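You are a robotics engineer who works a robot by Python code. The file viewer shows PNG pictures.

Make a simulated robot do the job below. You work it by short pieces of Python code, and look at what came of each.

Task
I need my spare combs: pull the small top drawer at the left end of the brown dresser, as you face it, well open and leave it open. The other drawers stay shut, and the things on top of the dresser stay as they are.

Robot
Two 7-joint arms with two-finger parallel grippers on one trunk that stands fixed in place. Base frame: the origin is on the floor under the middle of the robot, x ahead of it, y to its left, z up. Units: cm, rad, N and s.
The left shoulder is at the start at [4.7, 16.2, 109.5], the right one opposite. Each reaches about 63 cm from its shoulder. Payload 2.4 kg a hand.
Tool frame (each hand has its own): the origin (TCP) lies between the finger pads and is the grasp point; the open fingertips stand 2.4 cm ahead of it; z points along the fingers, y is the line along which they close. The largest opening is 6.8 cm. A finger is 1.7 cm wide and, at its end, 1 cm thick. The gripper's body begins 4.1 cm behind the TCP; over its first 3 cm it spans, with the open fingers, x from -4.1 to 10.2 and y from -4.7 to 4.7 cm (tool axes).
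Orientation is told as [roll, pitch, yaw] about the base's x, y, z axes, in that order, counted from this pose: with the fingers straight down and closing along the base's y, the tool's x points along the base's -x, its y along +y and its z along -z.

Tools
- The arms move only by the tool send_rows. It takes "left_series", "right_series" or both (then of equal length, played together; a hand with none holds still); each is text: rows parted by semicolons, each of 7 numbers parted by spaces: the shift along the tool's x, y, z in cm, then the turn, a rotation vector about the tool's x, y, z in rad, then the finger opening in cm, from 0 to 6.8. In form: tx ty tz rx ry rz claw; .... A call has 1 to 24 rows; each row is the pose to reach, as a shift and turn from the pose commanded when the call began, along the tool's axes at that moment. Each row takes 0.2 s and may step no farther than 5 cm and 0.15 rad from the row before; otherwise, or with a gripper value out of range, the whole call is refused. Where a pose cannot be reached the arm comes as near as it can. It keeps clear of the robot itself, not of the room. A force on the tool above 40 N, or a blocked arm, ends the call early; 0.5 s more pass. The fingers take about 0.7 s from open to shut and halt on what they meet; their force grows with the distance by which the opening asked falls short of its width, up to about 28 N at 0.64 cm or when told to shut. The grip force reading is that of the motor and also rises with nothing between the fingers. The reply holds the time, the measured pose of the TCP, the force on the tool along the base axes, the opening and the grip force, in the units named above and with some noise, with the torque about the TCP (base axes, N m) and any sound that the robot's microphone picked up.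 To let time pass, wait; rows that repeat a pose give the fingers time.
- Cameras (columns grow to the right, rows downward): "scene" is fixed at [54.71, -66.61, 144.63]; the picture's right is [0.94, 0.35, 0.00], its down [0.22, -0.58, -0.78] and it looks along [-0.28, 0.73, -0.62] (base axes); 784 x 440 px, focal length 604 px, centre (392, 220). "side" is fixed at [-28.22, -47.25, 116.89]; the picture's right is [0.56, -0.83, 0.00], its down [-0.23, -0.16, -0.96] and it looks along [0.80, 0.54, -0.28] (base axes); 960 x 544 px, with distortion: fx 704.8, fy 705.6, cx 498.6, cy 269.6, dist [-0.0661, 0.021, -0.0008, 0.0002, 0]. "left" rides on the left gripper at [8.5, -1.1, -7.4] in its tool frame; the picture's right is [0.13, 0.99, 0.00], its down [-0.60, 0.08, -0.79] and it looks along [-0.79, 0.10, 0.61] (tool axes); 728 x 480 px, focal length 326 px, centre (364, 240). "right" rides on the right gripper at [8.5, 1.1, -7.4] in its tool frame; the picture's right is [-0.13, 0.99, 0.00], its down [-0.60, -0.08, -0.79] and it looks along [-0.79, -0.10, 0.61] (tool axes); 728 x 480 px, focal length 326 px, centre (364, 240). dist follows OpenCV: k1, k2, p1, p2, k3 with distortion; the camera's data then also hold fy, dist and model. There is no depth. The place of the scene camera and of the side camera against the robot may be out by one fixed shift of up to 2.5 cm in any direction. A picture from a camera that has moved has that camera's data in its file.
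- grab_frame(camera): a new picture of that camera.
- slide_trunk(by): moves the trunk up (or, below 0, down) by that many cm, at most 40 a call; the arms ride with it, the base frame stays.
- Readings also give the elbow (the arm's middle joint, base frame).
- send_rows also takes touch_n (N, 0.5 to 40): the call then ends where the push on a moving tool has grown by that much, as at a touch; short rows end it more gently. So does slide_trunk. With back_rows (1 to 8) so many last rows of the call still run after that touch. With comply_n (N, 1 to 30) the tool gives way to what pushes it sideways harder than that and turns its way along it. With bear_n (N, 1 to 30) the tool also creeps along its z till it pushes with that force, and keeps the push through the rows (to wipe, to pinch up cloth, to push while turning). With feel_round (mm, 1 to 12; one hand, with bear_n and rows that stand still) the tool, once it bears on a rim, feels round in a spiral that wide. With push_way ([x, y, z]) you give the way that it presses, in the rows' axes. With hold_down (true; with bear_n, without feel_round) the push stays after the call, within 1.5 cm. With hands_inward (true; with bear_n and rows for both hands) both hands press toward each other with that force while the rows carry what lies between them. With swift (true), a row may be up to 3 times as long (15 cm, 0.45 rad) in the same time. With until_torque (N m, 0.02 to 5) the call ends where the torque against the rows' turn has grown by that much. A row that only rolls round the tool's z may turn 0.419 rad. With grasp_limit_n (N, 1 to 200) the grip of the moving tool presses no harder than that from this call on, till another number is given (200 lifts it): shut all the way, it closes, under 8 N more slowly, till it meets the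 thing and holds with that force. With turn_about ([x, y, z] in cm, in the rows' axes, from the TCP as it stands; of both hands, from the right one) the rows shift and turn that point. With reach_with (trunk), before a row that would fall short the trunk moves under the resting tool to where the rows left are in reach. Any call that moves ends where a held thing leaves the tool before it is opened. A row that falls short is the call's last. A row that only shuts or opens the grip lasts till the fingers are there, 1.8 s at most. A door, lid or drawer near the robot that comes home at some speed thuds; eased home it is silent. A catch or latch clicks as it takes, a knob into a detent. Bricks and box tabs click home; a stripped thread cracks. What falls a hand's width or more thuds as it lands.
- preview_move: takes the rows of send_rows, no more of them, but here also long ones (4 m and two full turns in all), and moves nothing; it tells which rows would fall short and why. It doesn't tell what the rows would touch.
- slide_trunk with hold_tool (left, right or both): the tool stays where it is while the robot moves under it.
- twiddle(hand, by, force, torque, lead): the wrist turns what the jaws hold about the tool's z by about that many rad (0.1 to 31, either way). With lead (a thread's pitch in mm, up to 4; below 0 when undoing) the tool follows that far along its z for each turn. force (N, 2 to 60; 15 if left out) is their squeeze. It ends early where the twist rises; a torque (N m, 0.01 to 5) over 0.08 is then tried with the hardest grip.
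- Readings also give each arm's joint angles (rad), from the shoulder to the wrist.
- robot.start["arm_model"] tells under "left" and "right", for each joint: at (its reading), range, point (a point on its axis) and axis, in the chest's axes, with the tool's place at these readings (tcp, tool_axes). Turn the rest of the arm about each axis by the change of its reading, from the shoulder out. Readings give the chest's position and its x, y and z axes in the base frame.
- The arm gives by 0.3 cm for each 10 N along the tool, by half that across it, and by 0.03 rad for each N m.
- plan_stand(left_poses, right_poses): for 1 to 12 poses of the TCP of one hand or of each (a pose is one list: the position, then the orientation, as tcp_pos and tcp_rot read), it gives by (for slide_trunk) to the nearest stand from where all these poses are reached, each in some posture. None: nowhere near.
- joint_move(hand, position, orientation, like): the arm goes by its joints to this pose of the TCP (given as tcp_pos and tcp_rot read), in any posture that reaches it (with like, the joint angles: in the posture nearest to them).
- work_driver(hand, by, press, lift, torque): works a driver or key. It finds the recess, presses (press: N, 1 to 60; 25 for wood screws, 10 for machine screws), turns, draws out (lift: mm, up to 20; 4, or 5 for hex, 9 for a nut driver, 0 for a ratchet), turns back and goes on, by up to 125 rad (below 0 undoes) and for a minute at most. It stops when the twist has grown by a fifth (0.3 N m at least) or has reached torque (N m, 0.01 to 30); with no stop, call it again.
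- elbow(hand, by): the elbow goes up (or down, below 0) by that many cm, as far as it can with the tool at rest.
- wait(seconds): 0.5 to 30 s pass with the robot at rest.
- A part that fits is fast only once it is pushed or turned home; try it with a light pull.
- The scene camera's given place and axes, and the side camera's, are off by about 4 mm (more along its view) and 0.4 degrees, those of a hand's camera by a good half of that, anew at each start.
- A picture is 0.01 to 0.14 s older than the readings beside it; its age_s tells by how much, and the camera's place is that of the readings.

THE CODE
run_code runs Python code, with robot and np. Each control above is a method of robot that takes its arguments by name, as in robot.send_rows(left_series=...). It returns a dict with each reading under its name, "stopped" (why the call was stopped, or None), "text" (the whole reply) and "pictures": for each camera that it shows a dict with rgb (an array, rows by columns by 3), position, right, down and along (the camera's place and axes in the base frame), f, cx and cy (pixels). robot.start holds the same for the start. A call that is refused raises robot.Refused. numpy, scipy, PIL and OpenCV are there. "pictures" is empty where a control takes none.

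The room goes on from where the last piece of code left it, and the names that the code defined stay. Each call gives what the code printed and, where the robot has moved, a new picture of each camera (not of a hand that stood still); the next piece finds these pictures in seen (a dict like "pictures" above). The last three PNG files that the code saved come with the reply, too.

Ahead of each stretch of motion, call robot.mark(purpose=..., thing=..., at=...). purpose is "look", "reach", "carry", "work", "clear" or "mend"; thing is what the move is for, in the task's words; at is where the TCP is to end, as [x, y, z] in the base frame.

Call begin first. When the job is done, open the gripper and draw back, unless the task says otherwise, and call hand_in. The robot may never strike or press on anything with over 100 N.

Request:
begin()

```text
The code runs in /workdir/runs/start0.
time_s: 0.0
left_tcp_pos: [32.67, 2.5, 107.55]
left_tcp_rot: [0.002, 0.0, 0.0]
left_ft_force: [-0.4, -0.1, -0.9]
left_wrist_torque: [-0.03, 0.01, 0.02]
left_grip_width: 6.79
left_grip_force: 0.0
left_joint angles: [1.845, 0.344, -1.148, 1.721, 1.813, -2.011, 1.464]
left_elbow: [27.45, 21.93, 114.45]
right_tcp_pos: [27.9, -29.65, 101.69]
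right_tcp_rot: [0.001, 0.003, 0.002]
right_ft_force: [0.2, -0.3, 0.7]
right_wrist_torque: [0.02, -0.02, 0.02]
right_grip_width: 6.79
right_grip_force: 0.1
right_joint angles: [1.159, 1.417, -0.597, 2.086, 1.733, -2.004, 0.665]
right_elbow: [10.51, -39.57, 109.01]
trunk travel left (down, up): [-31.0, 54.0]
chest position: [3.1, -0.2, 109.66]
chest axes: [[0.9936, 0.0002, -0.1128], [0.0, 1.0, 0.0017], [0.1128, -0.0017, 0.9936]]
at 0 s; pictures: scene, right, left, side
```

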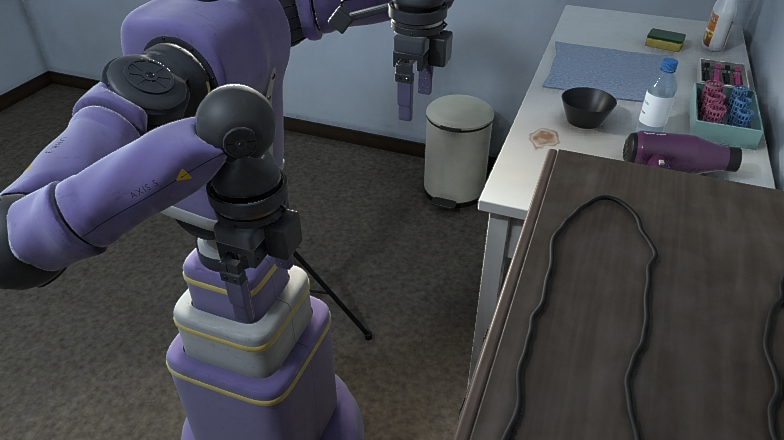

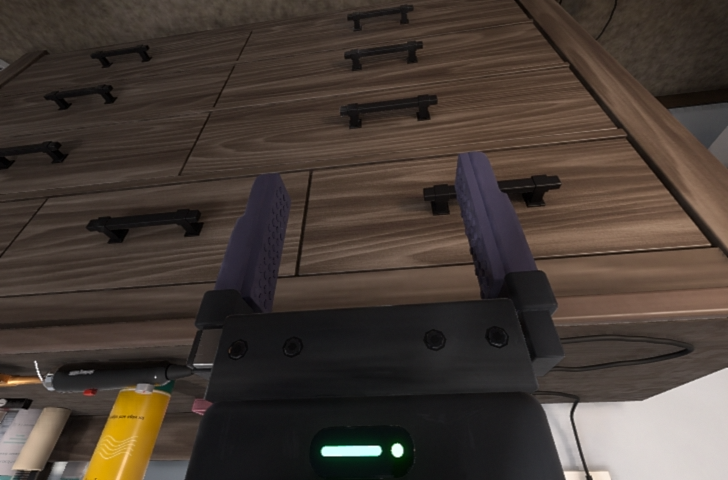

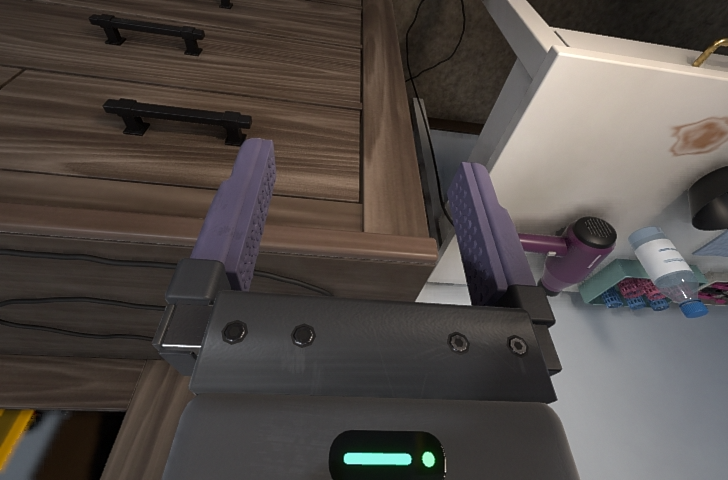

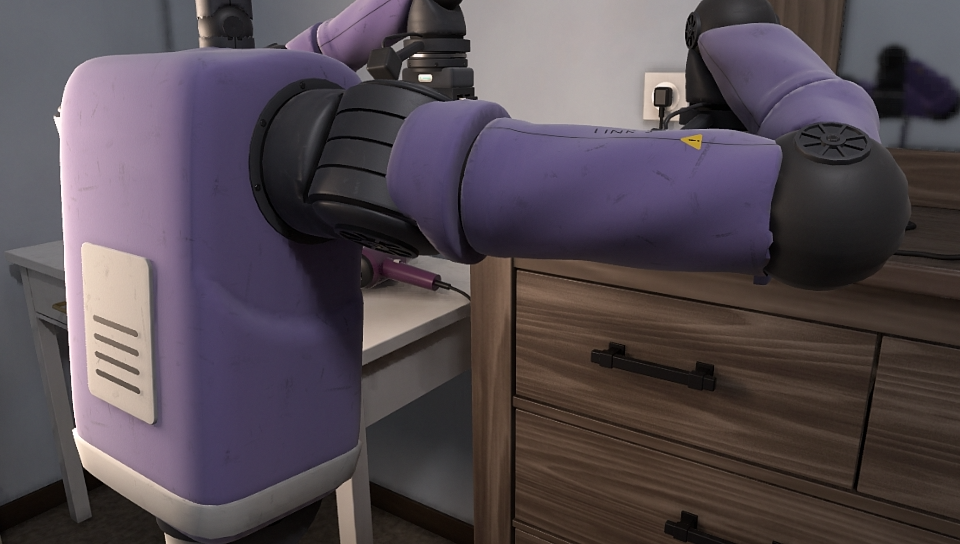

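```python
from PIL import Image
P=robot.start["pictures"]
for k,v in P.items():
    print(k,{a:(b if a!='rgb' else b.shape) for a,b in v.items()})
print(robot.start["arm_model"])
def crop(p,box,s,name):
    im=Image.fromarray(np.asarray(p['rgb']).astype(np.uint8)).crop(box)
    im=im.resize((im.width*s,im.height*s),Image.BICUBIC)
    a=np.asarray(im).astype(float)/255
    im=Image.fromarray((a**0.6*255).astype(np.uint8))
    im.save(name)
crop(P['side'],(570,325,740,405),6,'a.png')
crop(P['left'],(90,80,270,160),6,'b.png')
crop(P['right'],(410,160,580,230),6,'c.png')
```

```text
scene {'position': array([ 54.71, -66.61, 144.63]), 'right': array([0.9357, 0.3528, 0.    ]), 'down': array([ 0.2191, -0.5812, -0.7837]), 'along': array([-0.2765,  0.7333, -0.6211]), 'f': 604.4, 'cx': 392.0, 'cy': 220.0, 'age_s': 0.094, 'rgb': (440, 784, 3)}
right {'position': array([ 19.5 , -28.45, 109.13]), 'right': array([ 0.1277,  0.9919, -0.0016]), 'down': array([ 0.6045, -0.0766,  0.7929]), 'along': array([ 0.7863, -0.1022, -0.6094]), 'f': 325.9, 'cx': 364.0, 'cy': 240.0, 'age_s': 0.038, 'rgb': (480, 728, 3)}
left {'position': array([ 24.31,   1.28, 115.09]), 'right': array([-0.1286,  0.9917,  0.0029]), 'down': array([0.6044, 0.0761, 0.793 ]), 'along': array([ 0.7862,  0.1037, -0.6092]), 'f': 325.9, 'cx': 364.0, 'cy': 240.0, 'age_s': 0.037, 'rgb': (480, 728, 3)}
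side {'position': array([-28.22, -47.25, 116.89]), 'right': array([ 0.559 , -0.8292,  0.    ]), 'down': array([-0.2316, -0.1562, -0.9602]), 'along': array([ 0.7962,  0.5368, -0.2793]), 'f': 704.8, 'cx': 498.6, 'cy': 269.6, 'fy': 705.6, 'dist': array([-0.0661,  0.021 , -0.0008,  0.0002,  0.    ]), 'model': 'radial', 'age_s': 0.077, 'rgb': (544, 960, 3)}
{'left': {'at': [1.84446, 0.34366, -1.14895, 1.72002, 1.81322, -2.01062, 1.46381], 'range': [[-1.15192, 2.96706], [-0.40143, 2.56563], [-2.56563, 2.56563], [0.03491, 2.51327], [-2.86234, 2.86234], [-2.00713, 2.00713], [-3.00197, 3.00197]], 'point': [[1.5, 10.3, -0.02], [1.5, 16.41, -0.04], [8.0, 18.83, 1.82], [23.64, 22.23, 7.39], [26.38, 16.42, 11.33], [27.08, 2.92, 17.87], [27.72, 2.91, 12.41]], 'axis': [[-0.0002, -1.0, 0.0017], [-0.2746, 0.0017, 0.9616], [-0.9054, -0.3372, -0.2579], [0.3831, -0.387, -0.8387], [-0.0463, 0.8988, -0.4359], [-0.9876, -0.1068, -0.1154], [-0.1163, 0.002, 0.9932]], 'slides': [False, False, False, False, False, False, False], 'tcp': [29.01, 2.89, 1.38], 'tool_axes': [[-0.9932, -0.0001, -0.1163], [0.0001, 1.0, -0.002], [0.1163, -0.002, -0.9932]]}, 'right': {'at': [1.1582, 1.41668, -0.5976, 2.08602, 1.73329, -2.00416, 0.66532], 'range': [[-1.15192, 2.96706], [-0.40143, 2.56563], [-2.56563, 2.56563], [0.03491, 2.51327], [-2.86234, 2.86234], [-2.00713, 2.00713], [-3.00197, 3.00197]], 'point': [[1.5, -9.92, 0.01], [1.5, -16.03, 0.02], [2.51, -23.13, -0.4], [7.06, -39.45, 0.01], [13.13, -37.61, 4.09], [23.04, -29.16, 11.56], [23.68, -29.18, 6.09]], 'axis': [[-0.0002, -1.0, 0.0017], [-0.3968, -0.0015, -0.9179], [0.1407, -0.9883, -0.0592], [-0.5266, -0.1253, 0.8408], [0.6603, 0.5627, 0.4974], [0.6136, -0.786, 0.0747], [0.1158, -0.004, -0.9933]], 'slides': [False, False, False, False, False, False, False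], 'tcp': [24.96, -29.23, -4.93], 'tool_axes': [[-0.9933, -0.001, -0.1158], [-0.0006, 1.0, -0.0041], [0.1158, -0.004, -0.9933]]}}
at 0 s; pictures: a.png, b.png, c.png
```

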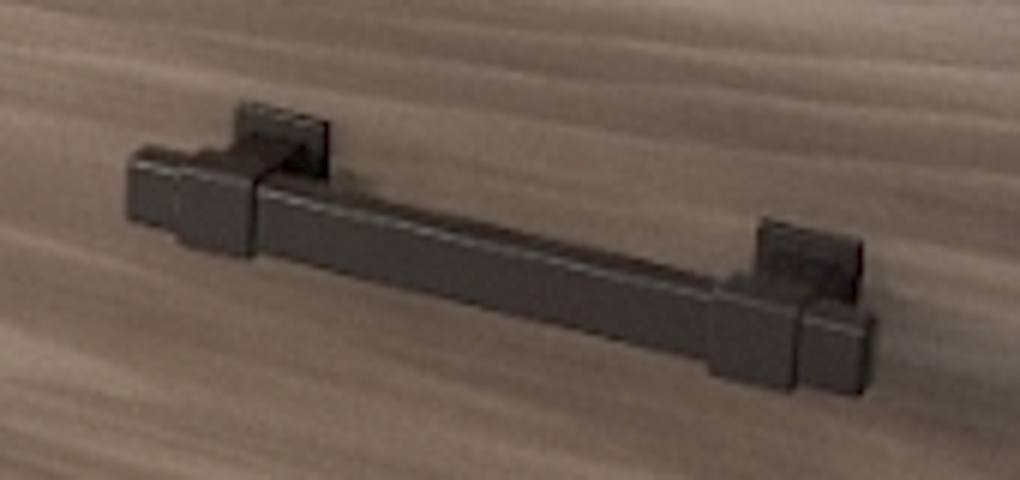

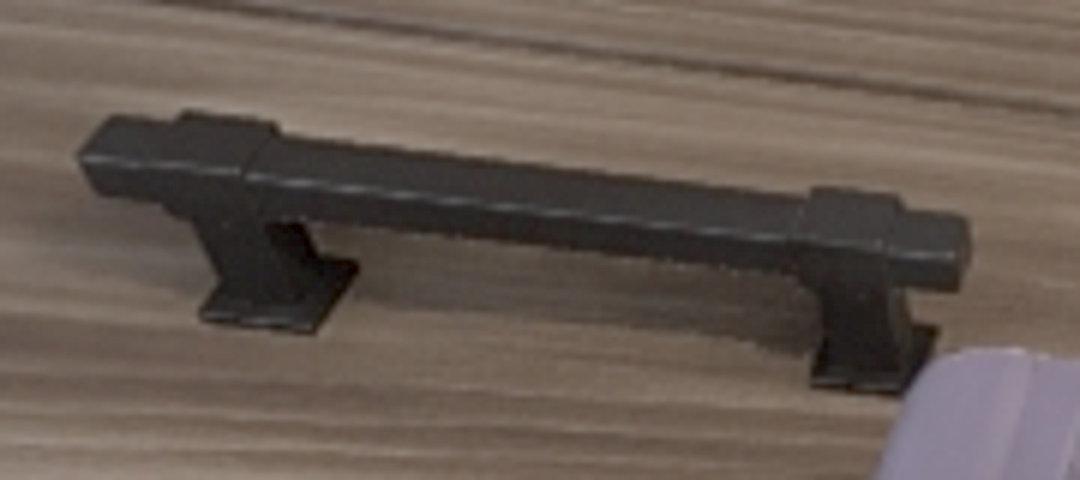

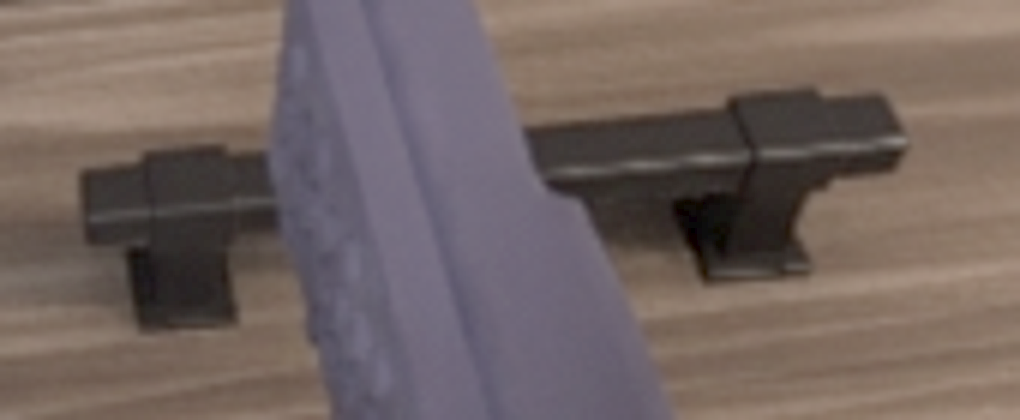

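```python
import cv2
def ray(p,u,v):
    if 'dist' in p:
        K=np.array([[p['f'],0,p['cx']],[0,p['fy'],p['cy']],[0,0,1]])
        x,y=cv2.undistortPoints(np.array([[[u,v]]],float),K,np.array(p['dist']))[0,0]
    else:
        x,y=(u-p['cx'])/p['f'],(v-p['cy'])/p['f']
    d=np.array(p['along'])+x*np.array(p['right'])+y*np.array(p['down'])
    return np.array(p['position'],float),d/np.linalg.norm(d)
def tri(*rs):
    A=sum(np.eye(3)-np.outer(d,d) for o,d in rs); b=sum((np.eye(3)-np.outer(d,d))@o for o,d in rs)
    X=np.linalg.solve(A,b)
    return X.round(2),[round(float(np.linalg.norm(np.cross(X-o,d))),2) for o,d in rs]
def onplane(r,ax,val):
    o,d=r; return (o+d*(val-o[ax])/d[ax]).round(2)
L=lambda u,v:ray(P['left'],u,v); Rr=lambda u,v:ray(P['right'],u,v); S=lambda u,v:ray(P['side'],u,v); C=lambda u,v:ray(P['scene'],u,v)
Lc=lambda u,v:L(90+u/6,80+v/6); Rc=lambda u,v:Rr(410+u/6,160+v/6); Sc=lambda u,v:S(570+u/6,325+v/6)
for n,l,r,s in [('-y end',(80,157),(84,215),(866,335)),('+y end',(968,257),(906,141),(130,163)),('foot -y top outer',(200,320),(138,328),(862,240)),('foot +y top inner',(812,385),(704,278),(328,122))]:
    print(n,tri(Lc(*l),Rc(*r)),tri(Lc(*l),Rc(*r),Sc(*s)))
print('drawer top left',tri(L(360,203),Rr(712,246)),tri(L(360,203),Rr(712,246),S(516,268)))
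print('drawer bottom left',tri(L(360,109),Rr(626,136)),tri(L(360,109),Rr(626,136),S(516,396)))
print('drawer bottom right',tri(L(24,69),Rr(311,170)),tri(L(24,69),Rr(311,170),S(857,489)))
print('drawer top right',tri(Rr(298,275),S(880,335)))
print('top corner',tri(L(438,250),C(556,151)))
```

```text
-y end (array([ 47.65, -24.89,  81.21]), [0.14, 0.14]) (array([ 48.17, -25.42,  80.96]), [0.49, 0.54, 0.88])
+y end (array([48.11, -9.05, 80.67]), [0.19, 0.19]) (array([48.28, -9.37, 80.85]), [0.57, 0.25, 0.77])
foot -y top outer (array([ 50.57, -23.8 ,  81.78]), [0.1, 0.1]) (array([ 51.13, -24.32,  81.58]), [0.47, 0.56, 0.92])
foot +y top inner (array([ 50.87, -12.35,  81.45]), [0.09, 0.09]) (array([ 51.12, -12.68,  81.55]), [0.47, 0.36, 0.79])
drawer top left (array([51.59,  4.42, 88.6 ]), [0.03, 0.03]) (array([51.39,  4.04, 89.12]), [0.43, 0.31, 0.64])
drawer bottom left (array([50.98,  4.22, 69.89]), [0.12, 0.12]) (array([51.12,  3.92, 69.97]), [0.43, 0.24, 0.65])
drawer bottom right (array([ 50.32, -40.43,  71.07]), [0.17, 0.17]) (array([ 51.5 , -41.81,  70.  ]), [0.66, 0.91, 1.26])
drawer top right (array([ 54.12, -41.86,  87.98]), [0.84, 0.84])
top corner (array([50.12, 12.6 , 96.62]), [0.91, 0.91])
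at 0 s; pictures: none, as the robot has not moved
```

```python
crop(P['side'],(440,200,960,544),2,'a.png')
crop(P['scene'],(120,0,480,440),3,'b.png')
crop(P['right'],(0,0,728,480),2,'c.png')
for uv in [(0,200),(181,176),(311,170),(626,136)]:
    print('bottom line',onplane(Rr(*uv),2,70))
for uv in [(0,296),(214,283),(298,275),(712,246)]:
    print('top line',onplane(Rr(*uv),2,88.7))
for uv in [(0,170),(200,187),(360,203)]:
    print('top line L',onplane(L(*uv),2,88.7))
for uv in [(553,152),(455,438),(784,190)]:
    print('top edge scene',onplane(C(*uv),2,97))
```

```text
bottom line [ 51.11 -95.1   70.  ]
bottom line [ 50.01 -61.43  70.  ]
bottom line [ 51.41 -40.85  70.  ]
bottom line [51.03  4.15 70.  ]
top line [ 51.9  -81.47  88.7 ]
top line [ 52.22 -51.51  88.7 ]
top line [ 51.68 -40.59  88.7 ]
top line [51.48  4.28 88.7 ]
top line L [ 51.28 -33.12  88.7 ]
top line L [ 51.16 -13.27  88.7 ]
top line L [51.45  4.41 88.7 ]
top edge scene [50.07 13.17 97.  ]
top edge scene [ 49.44 -37.07  97.  ]
top edge scene [80.85 14.46 97.  ]
at 0 s; pictures: a.png, b.png, c.png
```

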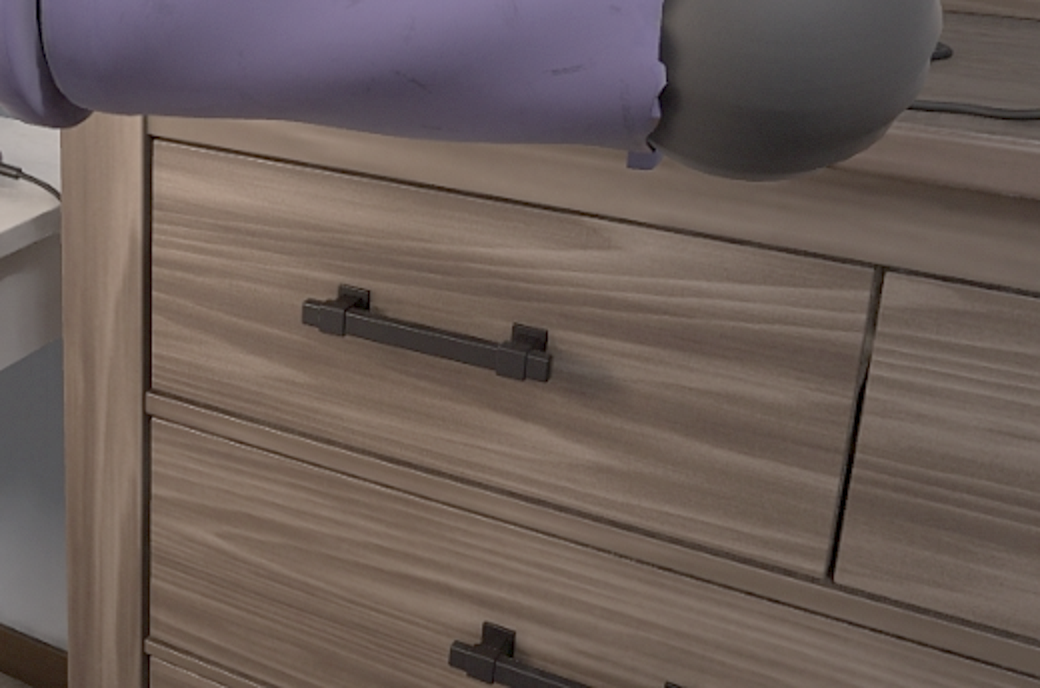

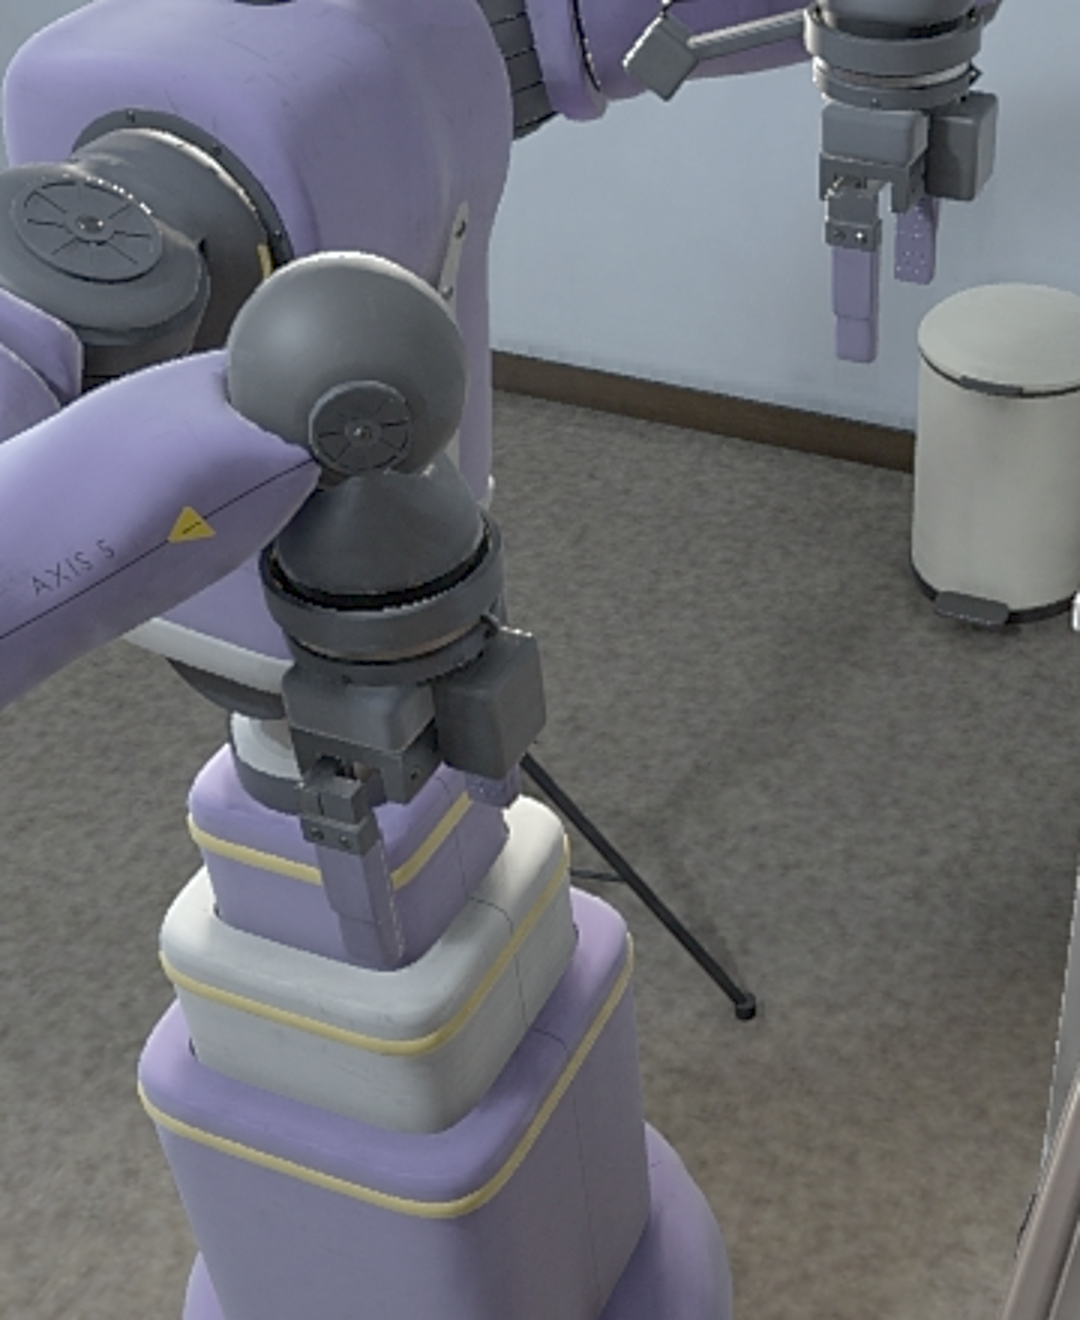

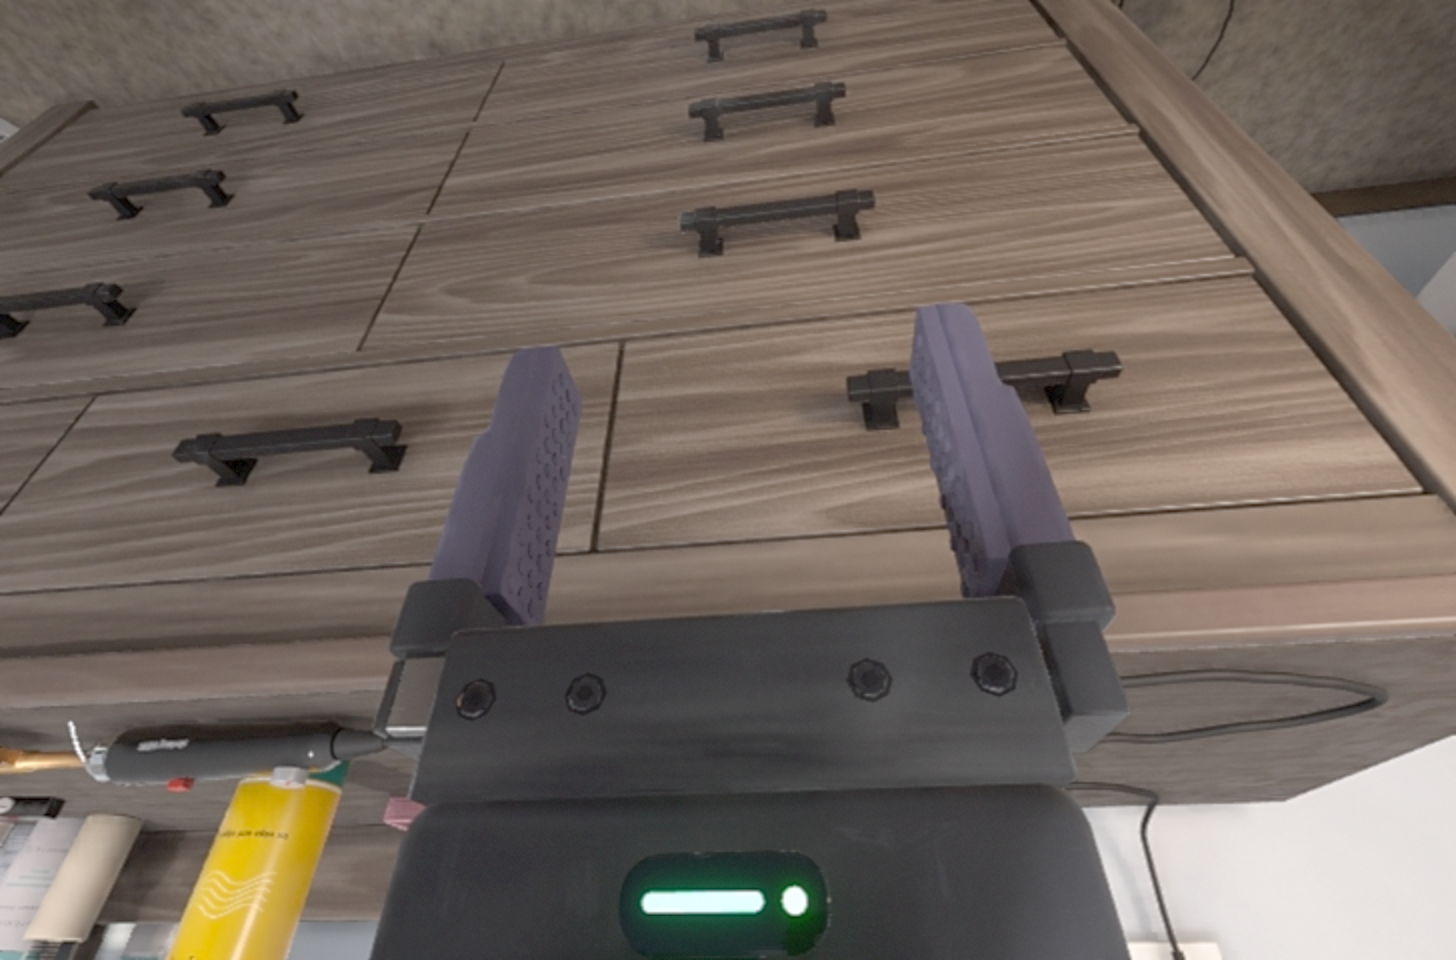

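```python
from scipy.spatial.transform import Rotation as Ro, Slerp
print('back corner',onplane(Rr(641,400),2,97),onplane(Rr(641,400),1,13))
R0=np.diag([-1.,1,-1])
def Rof(rpy): return Ro.from_euler('xyz',rpy).as_matrix()@R0
def rpyof(R): return Ro.from_matrix(R@R0.T).as_euler('xyz')
def Rg(yaw,pitch=0):
    B=np.array([[0,-1,0],[0,0,-1],[1,0,0]],float).T
    return Ro.from_euler('y',pitch,degrees=True).as_matrix()@Ro.from_euler('z',yaw,degrees=True).as_matrix()@B
def rows(p0,Rc0,poses):
    out=[]
    for p,R,g in poses:
        t=Rc0.T@(np.array(p,float)-p0); r=Ro.from_matrix(Rc0.T@R).as_rotvec()
        out.append(' '.join('%.4f'%v for v in [*t,*r,g]))
    return '; '.join(out)
print([k for k in robot.start])
p0=np.array(robot.start['right_tcp_pos']);Rs=Rof(robot.start['right_tcp_rot'])
for yaw in (0,15):
    R=Rg(yaw); g=np.array([48,-17.5,80.4]); z=R[:,2]
    ps=[(g-8*z,R,4.5),(g,R,4.5)]+[(g-[d,0,0],R,0) for d in (5,10,15,20,24,27,30,33,36)]
    print(yaw,robot.preview_move(right_series=rows(p0,Rs,ps))['text'])
```

```text
back corner [84.76 10.06 97.  ] [89.73 13.   96.08]
['stopped', 'text', 'time_s', 'left_tcp_pos', 'left_tcp_rot', 'left_ft_force', 'left_wrist_torque', 'left_grip_width', 'left_grip_force', 'left_joint angles', 'left_elbow', 'right_tcp_pos', 'right_tcp_rot', 'right_ft_force', 'right_wrist_torque', 'right_grip_width', 'right_grip_force', 'right_joint angles', 'right_elbow', 'trunk travel left (down, up)', 'chest position', 'chest axes', 'pictures', 'arm_model']
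0 every row is in reach
15 every row is in reach
at 0 s; pictures: scene, side
```

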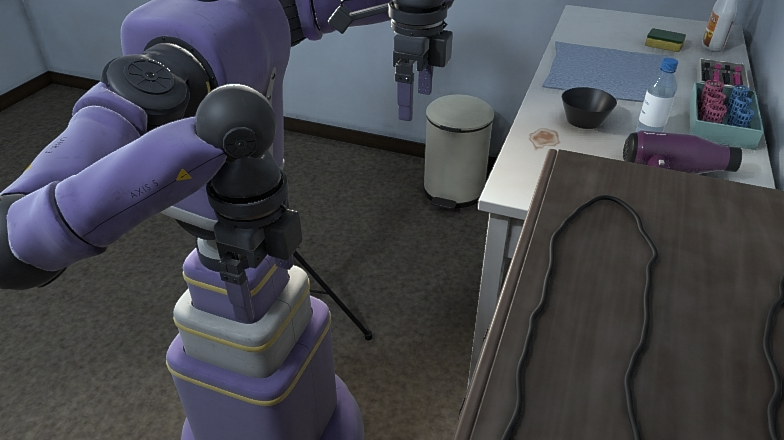

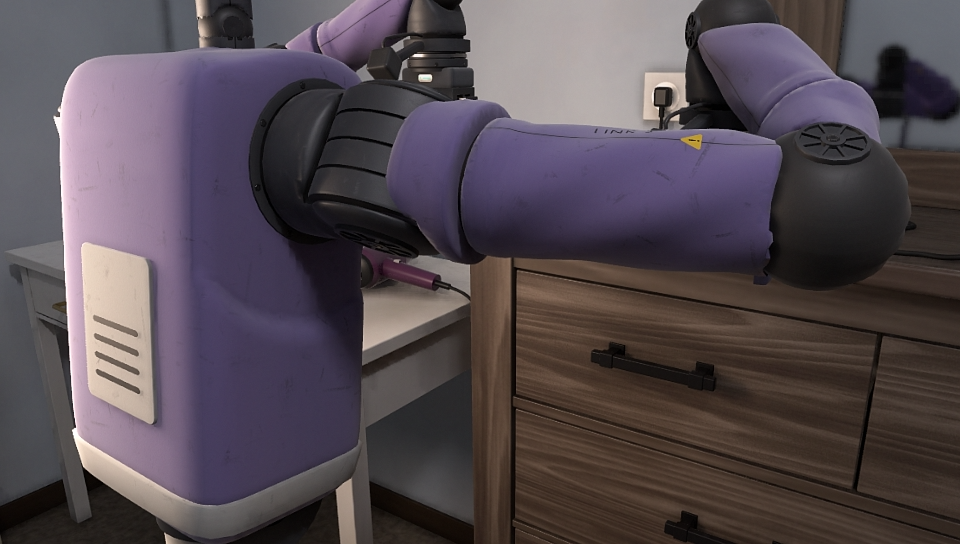

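```python
def prof(n,ramp=4):
    v=np.minimum(1,np.minimum(np.arange(1,n+1),np.arange(n,0,-1))/ramp)
    return np.cumsum(v)/v.sum()
def line(pa,Ra,pb,Rb,ga,gb,n,ramp=4):
    sl=Slerp([0,1],Ro.from_matrix([Ra,Rb]))
    return [(pa+(pb-pa)*s,sl(min(s,1)).as_matrix(),ga+(gb-ga)*s) for s in prof(n,ramp)]
RG=Rg(10); G=np.array([48.0,-17.3,80.3]); pre=G-6.5*RG[:,2]
ser=rows(p0,Rs,line(p0,Rs,pre,RG,6.8,4.5,19))
t=robot.preview_move(right_series=ser)['text'];print(t)
if 'every row' in t:
    robot.mark(purpose='reach',thing='handle of the small top drawer at the left end',at=pre.round(1).tolist())
    r=robot.send_rows(right_series=ser);print(r['text'])
```

```text
every row is in reach
time_s: 4.8
left_tcp_pos: [32.68, 2.48, 107.55]
left_tcp_rot: [0.003, 0.0, 0.0]
left_ft_force: [0.2, 0.1, 0.4]
left_wrist_torque: [0.04, 0.0, 0.03]
left_grip_width: 6.79
left_grip_force: 0.0
left_joint angles: [1.845, 0.339, -1.15, 1.717, 1.813, -2.012, 1.464]
left_elbow: [27.48, 21.87, 114.47]
right_tcp_pos: [41.48, -18.36, 80.37]
right_tcp_rot: [-1.573, 0.0, 1.746]
right_ft_force: [-0.2, -1.1, 0.0]
right_wrist_torque: [0.02, -0.02, -0.03]
right_grip_width: 4.62
right_grip_force: 0.0
right_joint angles: [0.531, 0.894, -1.307, 1.618, -1.384, -0.885, 0.798]
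right_elbow: [12.31, -33.56, 94.23]
right joints allow a turn about the tool's z of: [2.094, -3.84]
trunk travel left (down, up): [-31.0, 54.0]
chest position: [3.13, -0.1, 109.72]
chest axes: [[0.9936, 0.0001, -0.113], [0.0, 1.0, 0.0011], [0.113, -0.0011, 0.9936]]
at 5 s; pictures: scene, right, side
```

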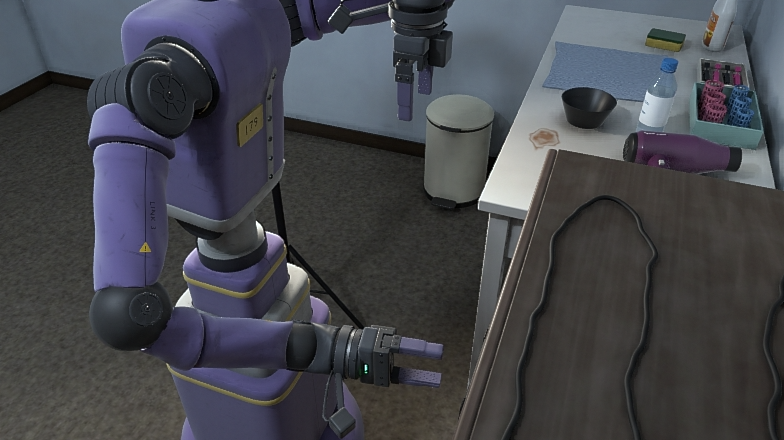

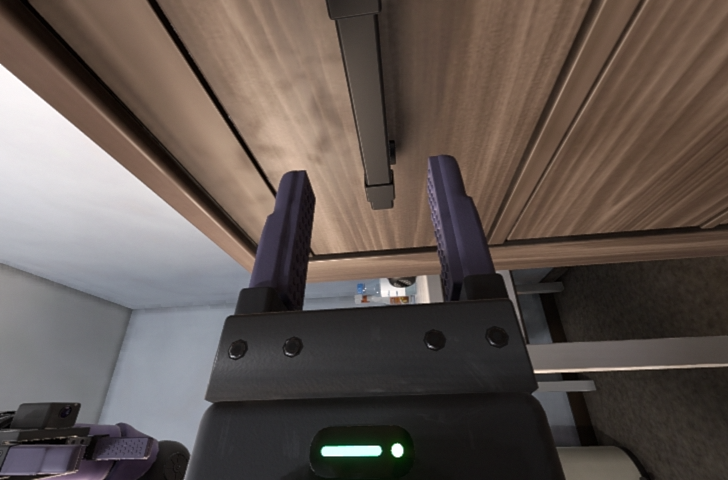

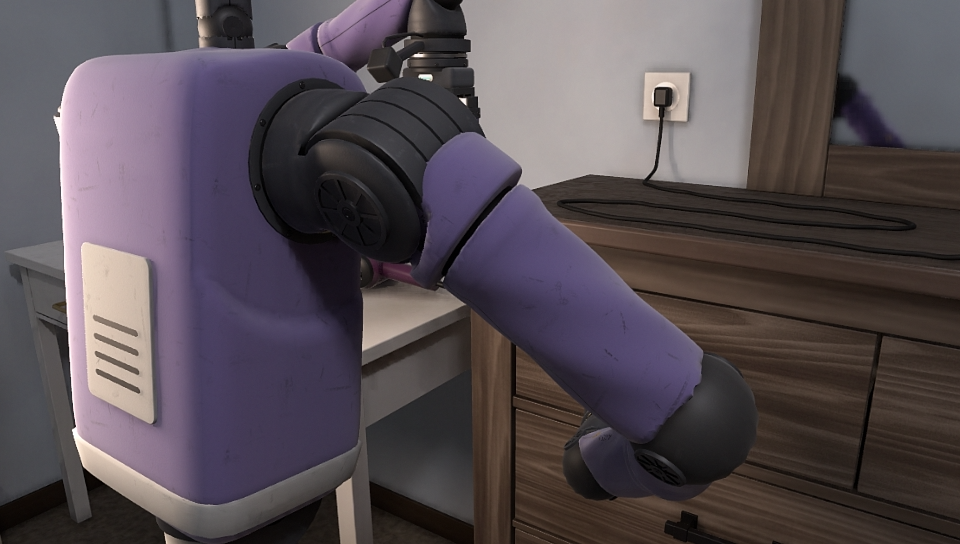

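```python
P1=dict(seen)
def proj(p,X):
    d=np.array(X,float)-p['position']; c=np.array([d@p['right'],d@p['down'],d@p['along']])
    if 'dist' in p:
        K=np.array([[p['f'],0,p['cx']],[0,p['fy'],p['cy']],[0,0,1]])
        return cv2.projectPoints(c[None],np.zeros(3),np.zeros(3),K,np.array(p['dist']))[0].ravel().round(1)
    return np.array([p['cx']+p['f']*c[0]/c[2],p['cy']+p['f']*c[1]/c[2]]).round(1)
crop(P1['right'],(300,0,440,230),5,'a.png')
print(P1['right']['position'])
for X in ([48.1,-9.05,80.8],[48,-21.9,80.9],[51.3,4.3,88.7]): print(X,proj(P1['right'],X))
print('back corner',onplane(ray(P1['side'],588,175),1,13),onplane(ray(P1['side'],588,175),2,97))
```

```text
[ 35.56 -27.95  79.31]
[48.1, -9.05, 80.8] [373.5 205.9]
[48, -21.9, 80.9] [333.1   4.2]
[51.3, 4.3, 88.7] [314.6 253.4]
back corner [91.42 13.   96.87] [90.63 12.6  97.  ]
at 5 s; pictures: a.png
```

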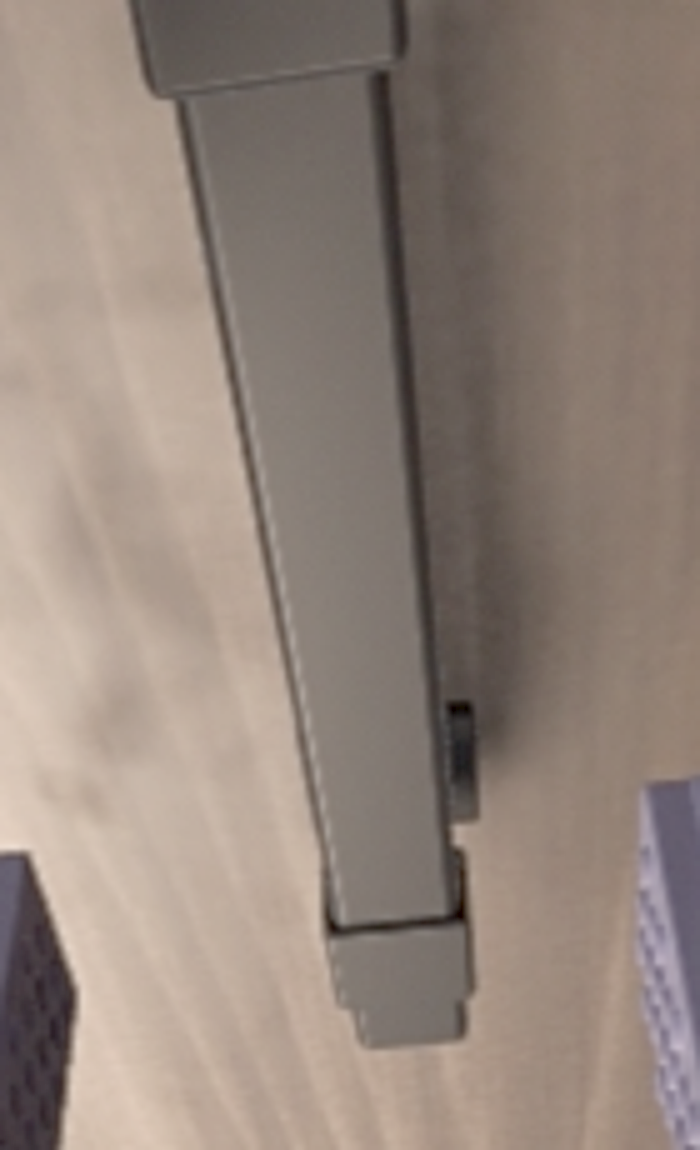

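```python
Nc=lambda u,v:ray(P1['right'],300+u/5,v/5)
print('end',tri(Nc(364,1046),Lc(968,257),Rc(906,141)),tri(Nc(364,1046),Rc(906,141)))
print('collar +y',tri(Nc(332,937),Lc(793,237),Rc(752,150)),tri(Nc(332,937),Rc(752,150)))
print('collar -y',tri(Nc(155,95),Lc(243,173),Rc(232,205)),tri(Nc(155,95),Rc(232,205)))
print('corner',tri(ray(P1['right'],313,254),L(360,203),Rr(712,246)))
for uv in [(178,100),(372,75),(333,920),(447,912)]: print(onplane(Nc(*uv),0,47.9))
```

```text
end (array([47.94, -9.04, 80.84]), [0.09, 0.17, 0.24]) (array([47.94, -9.15, 80.92]), [0.16, 0.16])
collar +y (array([ 47.64, -12.11,  81.04]), [0.18, 0.03, 0.18]) (array([ 47.68, -12.06,  81.03]), [0.18, 0.18])
collar -y (array([ 47.6 , -21.91,  81.16]), [0.28, 0.14, 0.3]) (array([ 47.87, -21.78,  81.1 ]), [0.25, 0.25])
corner (array([51.31,  4.3 , 88.83]), [0.09, 0.1, 0.15])
[ 47.9  -21.44  80.91]
[ 47.9  -21.41  79.52]
[ 47.9  -11.84  80.95]
[ 47.9  -11.78  79.55]
at 5 s; pictures: none, as the robot has not moved
```

```python
G=np.array([48.05,-17.2,80.25])
ps=line(pre,RG,G,RG,4.5,3.6,6,3)+[(G,RG,0)]
robot.mark(purpose='reach',thing='handle of the small top drawer at the left end',at=G.tolist())
r=robot.send_rows(right_series=rows(pre,RG,ps));print(r['text'])
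```

```text
time_s: 6.9
left_tcp_pos: [32.68, 2.47, 107.55]
left_tcp_rot: [0.003, 0.0, 0.0]
left_ft_force: [0.3, -0.1, -0.5]
left_wrist_torque: [-0.01, 0.02, -0.01]
left_grip_width: 6.79
left_grip_force: 0.1
left_joint angles: [1.845, 0.339, -1.15, 1.719, 1.813, -2.011, 1.468]
left_elbow: [27.56, 21.91, 114.36]
right_tcp_pos: [48.07, -17.24, 80.21]
right_tcp_rot: [-1.574, 0.002, 1.747]
right_ft_force: [-0.2, -0.1, 0.5]
right_wrist_torque: [0.08, 0.0, 0.0]
right_grip_width: 1.56
right_grip_force: 28.5
right_joint angles: [0.703, 0.71, -1.319, 1.312, -1.401, -0.752, 0.902]
right_elbow: [16.52, -30.14, 93.24]
right joints allow a turn about the tool's z of: [2.094, -4.014]
trunk travel left (down, up): [-31.0, 54.0]
chest position: [3.17, -0.08, 109.75]
chest axes: [[0.9936, 0.0001, -0.1132], [0.0, 1.0, 0.001], [0.1132, -0.001, 0.9936]]
at 7 s; pictures: scene, right, side
```

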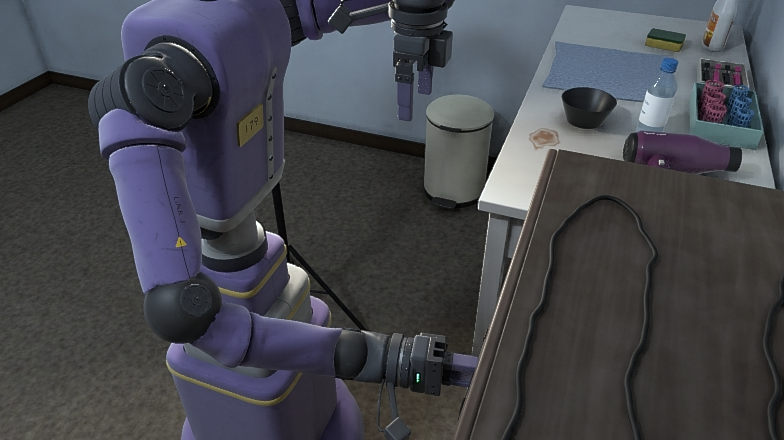

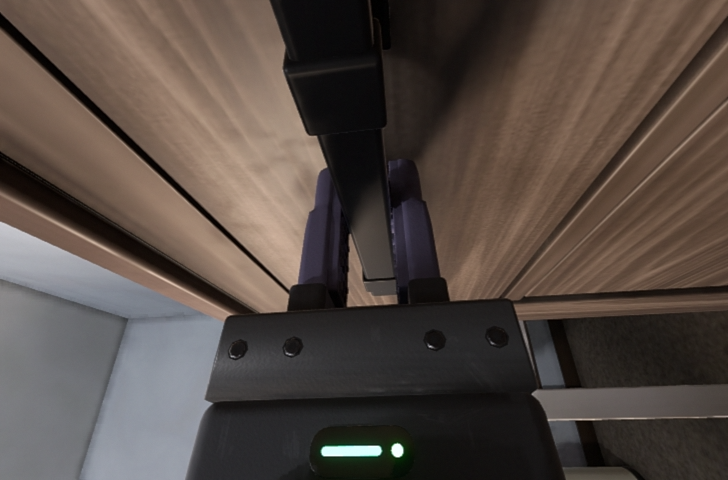

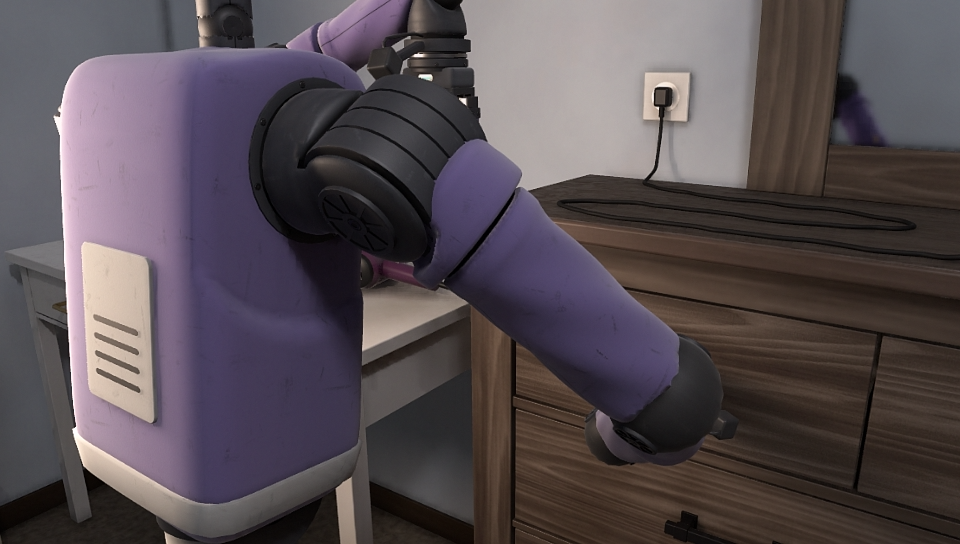

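```python
E=G-[20,0,0]
ser=rows(G,RG,line(G,RG,E,RG,0,0,22,4))
t=robot.preview_move(right_series=ser)['text'];print(t)
if 'every row' in t:
    robot.mark(purpose='work',thing='small top drawer at the left end',at=E.tolist())
    r=robot.send_rows(right_series=ser,comply_n=8);print(r['text'],r['stopped'])
```

```text
every row is in reach
time_s: 11.7
left_tcp_pos: [32.69, 2.46, 107.55]
left_tcp_rot: [0.003, 0.0, 0.0]
left_ft_force: [0.1, 0.7, -0.6]
left_wrist_torque: [0.04, 0.01, -0.01]
left_grip_width: 6.79
left_grip_force: 0.1
left_joint angles: [1.845, 0.342, -1.15, 1.721, 1.813, -2.011, 1.466]
left_elbow: [27.46, 22.17, 114.08]
right_tcp_pos: [28.14, -17.23, 80.32]
right_tcp_rot: [-1.572, -0.001, 1.744]
right_ft_force: [5.3, -2.2, -0.5]
right_wrist_torque: [0.0, -0.04, -0.06]
right_grip_width: 1.56
right_grip_force: 28.0
right_joint angles: [0.194, 1.042, -1.395, 1.953, -1.55, -1.222, 0.672]
right_elbow: [6.01, -35.43, 95.17]
right joints allow a turn about the tool's z of: [2.269, -3.665]
trunk travel left (down, up): [-31.0, 54.0]
chest position: [3.18, -0.15, 109.75]
chest axes: [[0.9936, 0.0002, -0.1133], [0.0, 1.0, 0.0017], [0.1133, -0.0017, 0.9936]] None
at 12 s; pictures: scene, right, side
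```

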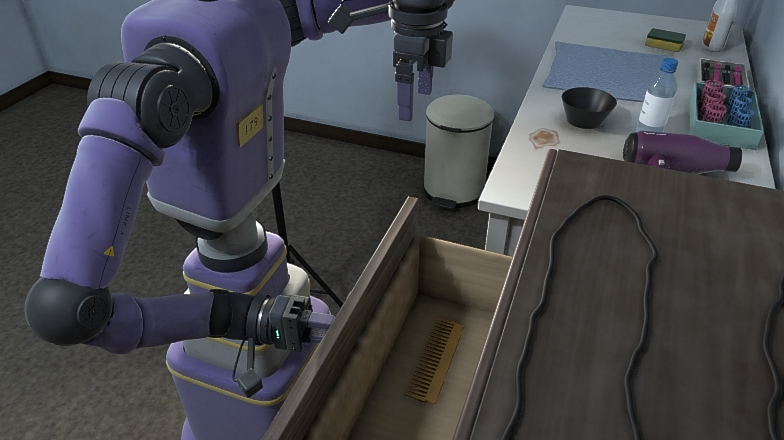

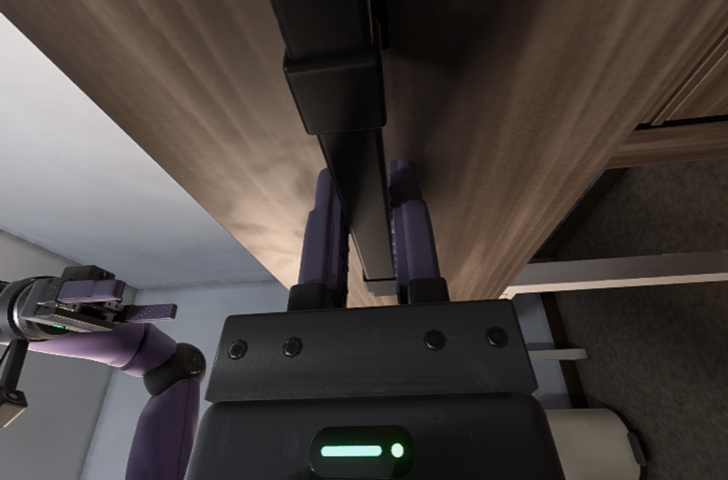

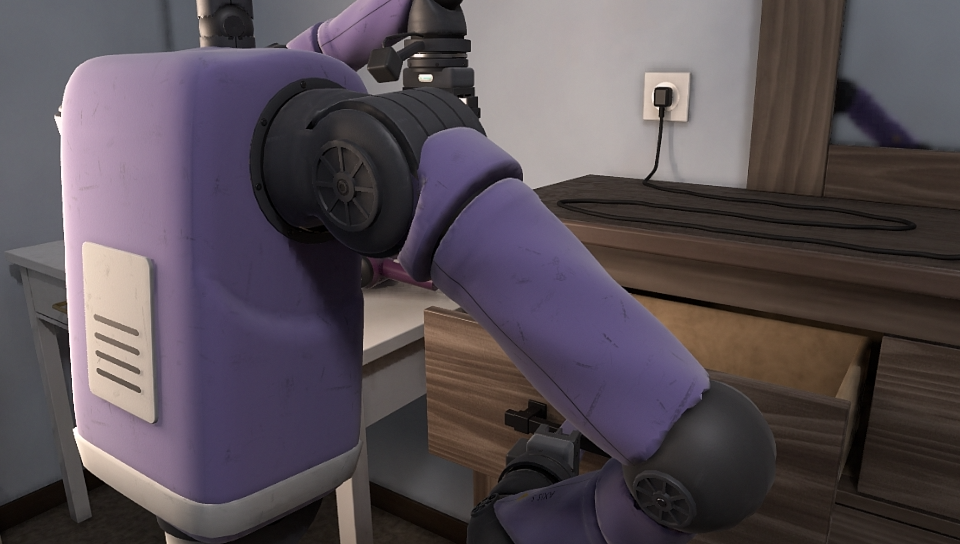

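```python
E2=E-[7,0,0]
ps=line(E,RG,E2,RG,0,0,14,1)
back=[(E2-4*RG[:,2],RG,4),(E2+[-7,-7,0],RG,4)]
t=robot.preview_move(right_series=rows(E,RG,ps+back))['text'];print(t)
if 'every row' in t:
    robot.mark(purpose='work',thing='small top drawer at the left end',at=E2.tolist())
    r=robot.send_rows(right_series=rows(E,RG,ps),touch_n=8);print(r['text'],r['stopped'])
```

```text
every row is in reach
time_s: 14.7
left_tcp_pos: [32.65, 2.45, 107.57]
left_tcp_rot: [0.003, 0.0, 0.0]
left_ft_force: [0.3, -0.2, -2.0]
left_wrist_torque: [-0.04, 0.02, -0.01]
left_grip_width: 6.79
left_grip_force: 0.0
left_joint angles: [1.843, 0.344, -1.148, 1.719, 1.813, -2.011, 1.463]
left_elbow: [27.46, 22.17, 114.08]
right_tcp_pos: [23.09, -17.4, 80.39]
right_tcp_rot: [-1.572, -0.001, 1.744]
right_ft_force: [1.9, -4.6, -0.7]
right_wrist_torque: [-0.03, -0.01, -0.02]
right_grip_width: 1.56
right_grip_force: 28.3
right_joint angles: [0.065, 1.065, -1.447, 1.993, -1.665, -1.349, 0.658]
right_elbow: [4.53, -35.65, 95.73]
right joints allow a turn about the tool's z of: [2.269, -3.665]
trunk travel left (down, up): [-31.0, 53.9]
chest position: [3.11, -0.07, 109.72]
chest axes: [[0.9937, 0.0, -0.1125], [0.0002, 1.0, 0.0023], [0.1125, -0.0023, 0.9937]]
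stopped in row 12 (right hand): the force on the tool changed by as much as was asked; the commanded pose now lies on the row's line, as far along as the tool got stopped in row 12 (right hand): the force on the tool changed by as much as was asked; the commanded pose now lies on the row's line, as far along as the tool got
at 15 s; pictures: scene, right, side
```

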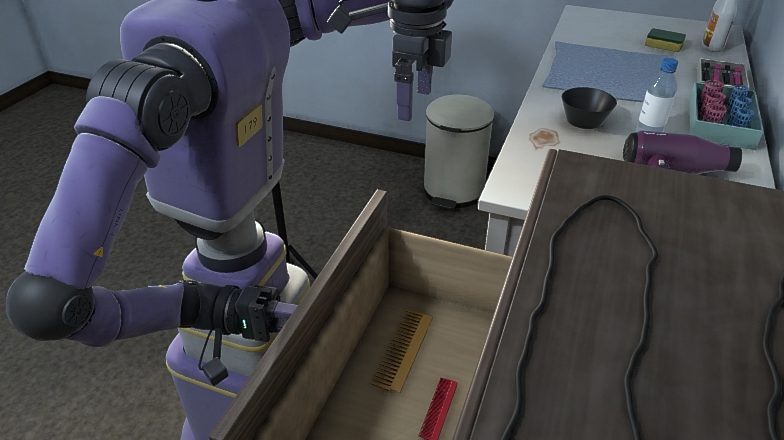

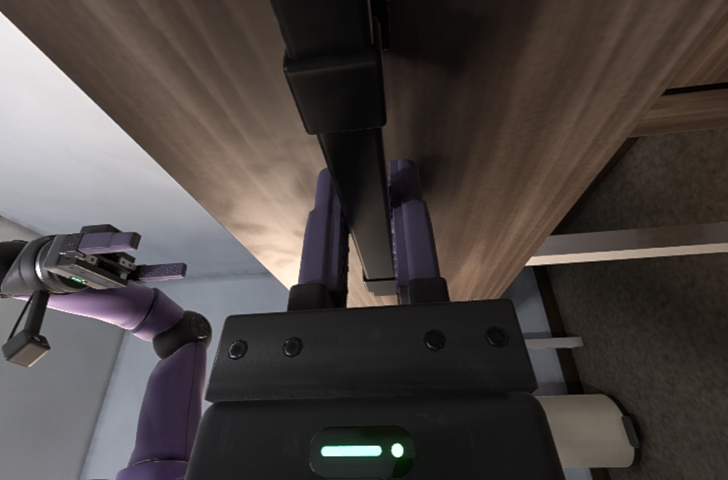

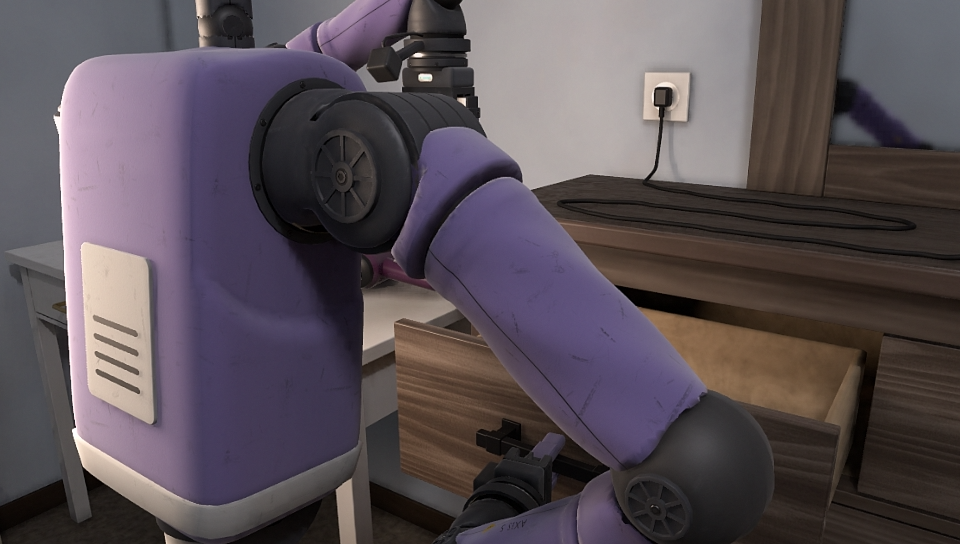

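```python
P2=dict(seen)
print('front corner',tri(ray(P2['scene'],378,190),ray(P2['side'],394,322)))
print('side top',onplane(ray(P2['scene'],450,243),1,3), 'back wall',onplane(ray(P2['side'],862,351),1,-39.5))
c=np.array(r['right_tcp_pos']); z=RG[:,2]
F=np.array([13.5,-25,80.4])
c1=c-6*z
ps=[(c,RG,5)]+[((1-s)**2*c+2*s*(1-s)*c1+s*s*F,RG,min(6.8,5+6*s)) for s in prof(9,3)]
ser=rows(c,RG,ps)
t=robot.preview_move(right_series=ser)['text'];print(t)
if 'every row' in t:
    robot.mark(purpose='clear',thing='handle of the small top drawer at the left end',at=F.tolist())
    r=robot.send_rows(right_series=ser);print(r['text'],r['stopped'])
```

```text
front corner (array([25.92,  3.51, 89.93]), [0.44, 0.44])
side top [38.04  3.   83.81] back wall [ 70.5  -39.5   80.44]
every row is in reach
time_s: 17.9
left_tcp_pos: [32.67, 2.47, 107.55]
left_tcp_rot: [0.002, 0.0, 0.0]
left_ft_force: [0.6, -0.7, 0.0]
left_wrist_torque: [-0.01, 0.01, -0.03]
left_grip_width: 6.79
left_grip_force: 0.0
left_joint angles: [1.843, 0.34, -1.152, 1.712, 1.81, -2.011, 1.457]
left_elbow: [27.46, 22.17, 114.08]
right_tcp_pos: [13.42, -24.86, 80.47]
right_tcp_rot: [-1.567, 0.003, 1.745]
right_ft_force: [0.0, 0.1, 0.7]
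right_wrist_torque: [0.0, 0.0, -0.01]
right_grip_width: 6.68
right_grip_force: 0.0
right_joint angles: [-0.175, 1.229, -1.548, 1.831, -1.871, -1.681, 0.927]
right_elbow: [1.8, -37.99, 99.68]
right joints allow a turn about the tool's z of: [2.094, -3.84]
trunk travel left (down, up): [-31.0, 53.9]
chest position: [2.94, -0.25, 109.74]
chest axes: [[0.9938, 0.0002, -0.1113], [0.0, 1.0, 0.0016], [0.1113, -0.0016, 0.9938]] None
at 18 s; pictures: scene, right, side
```

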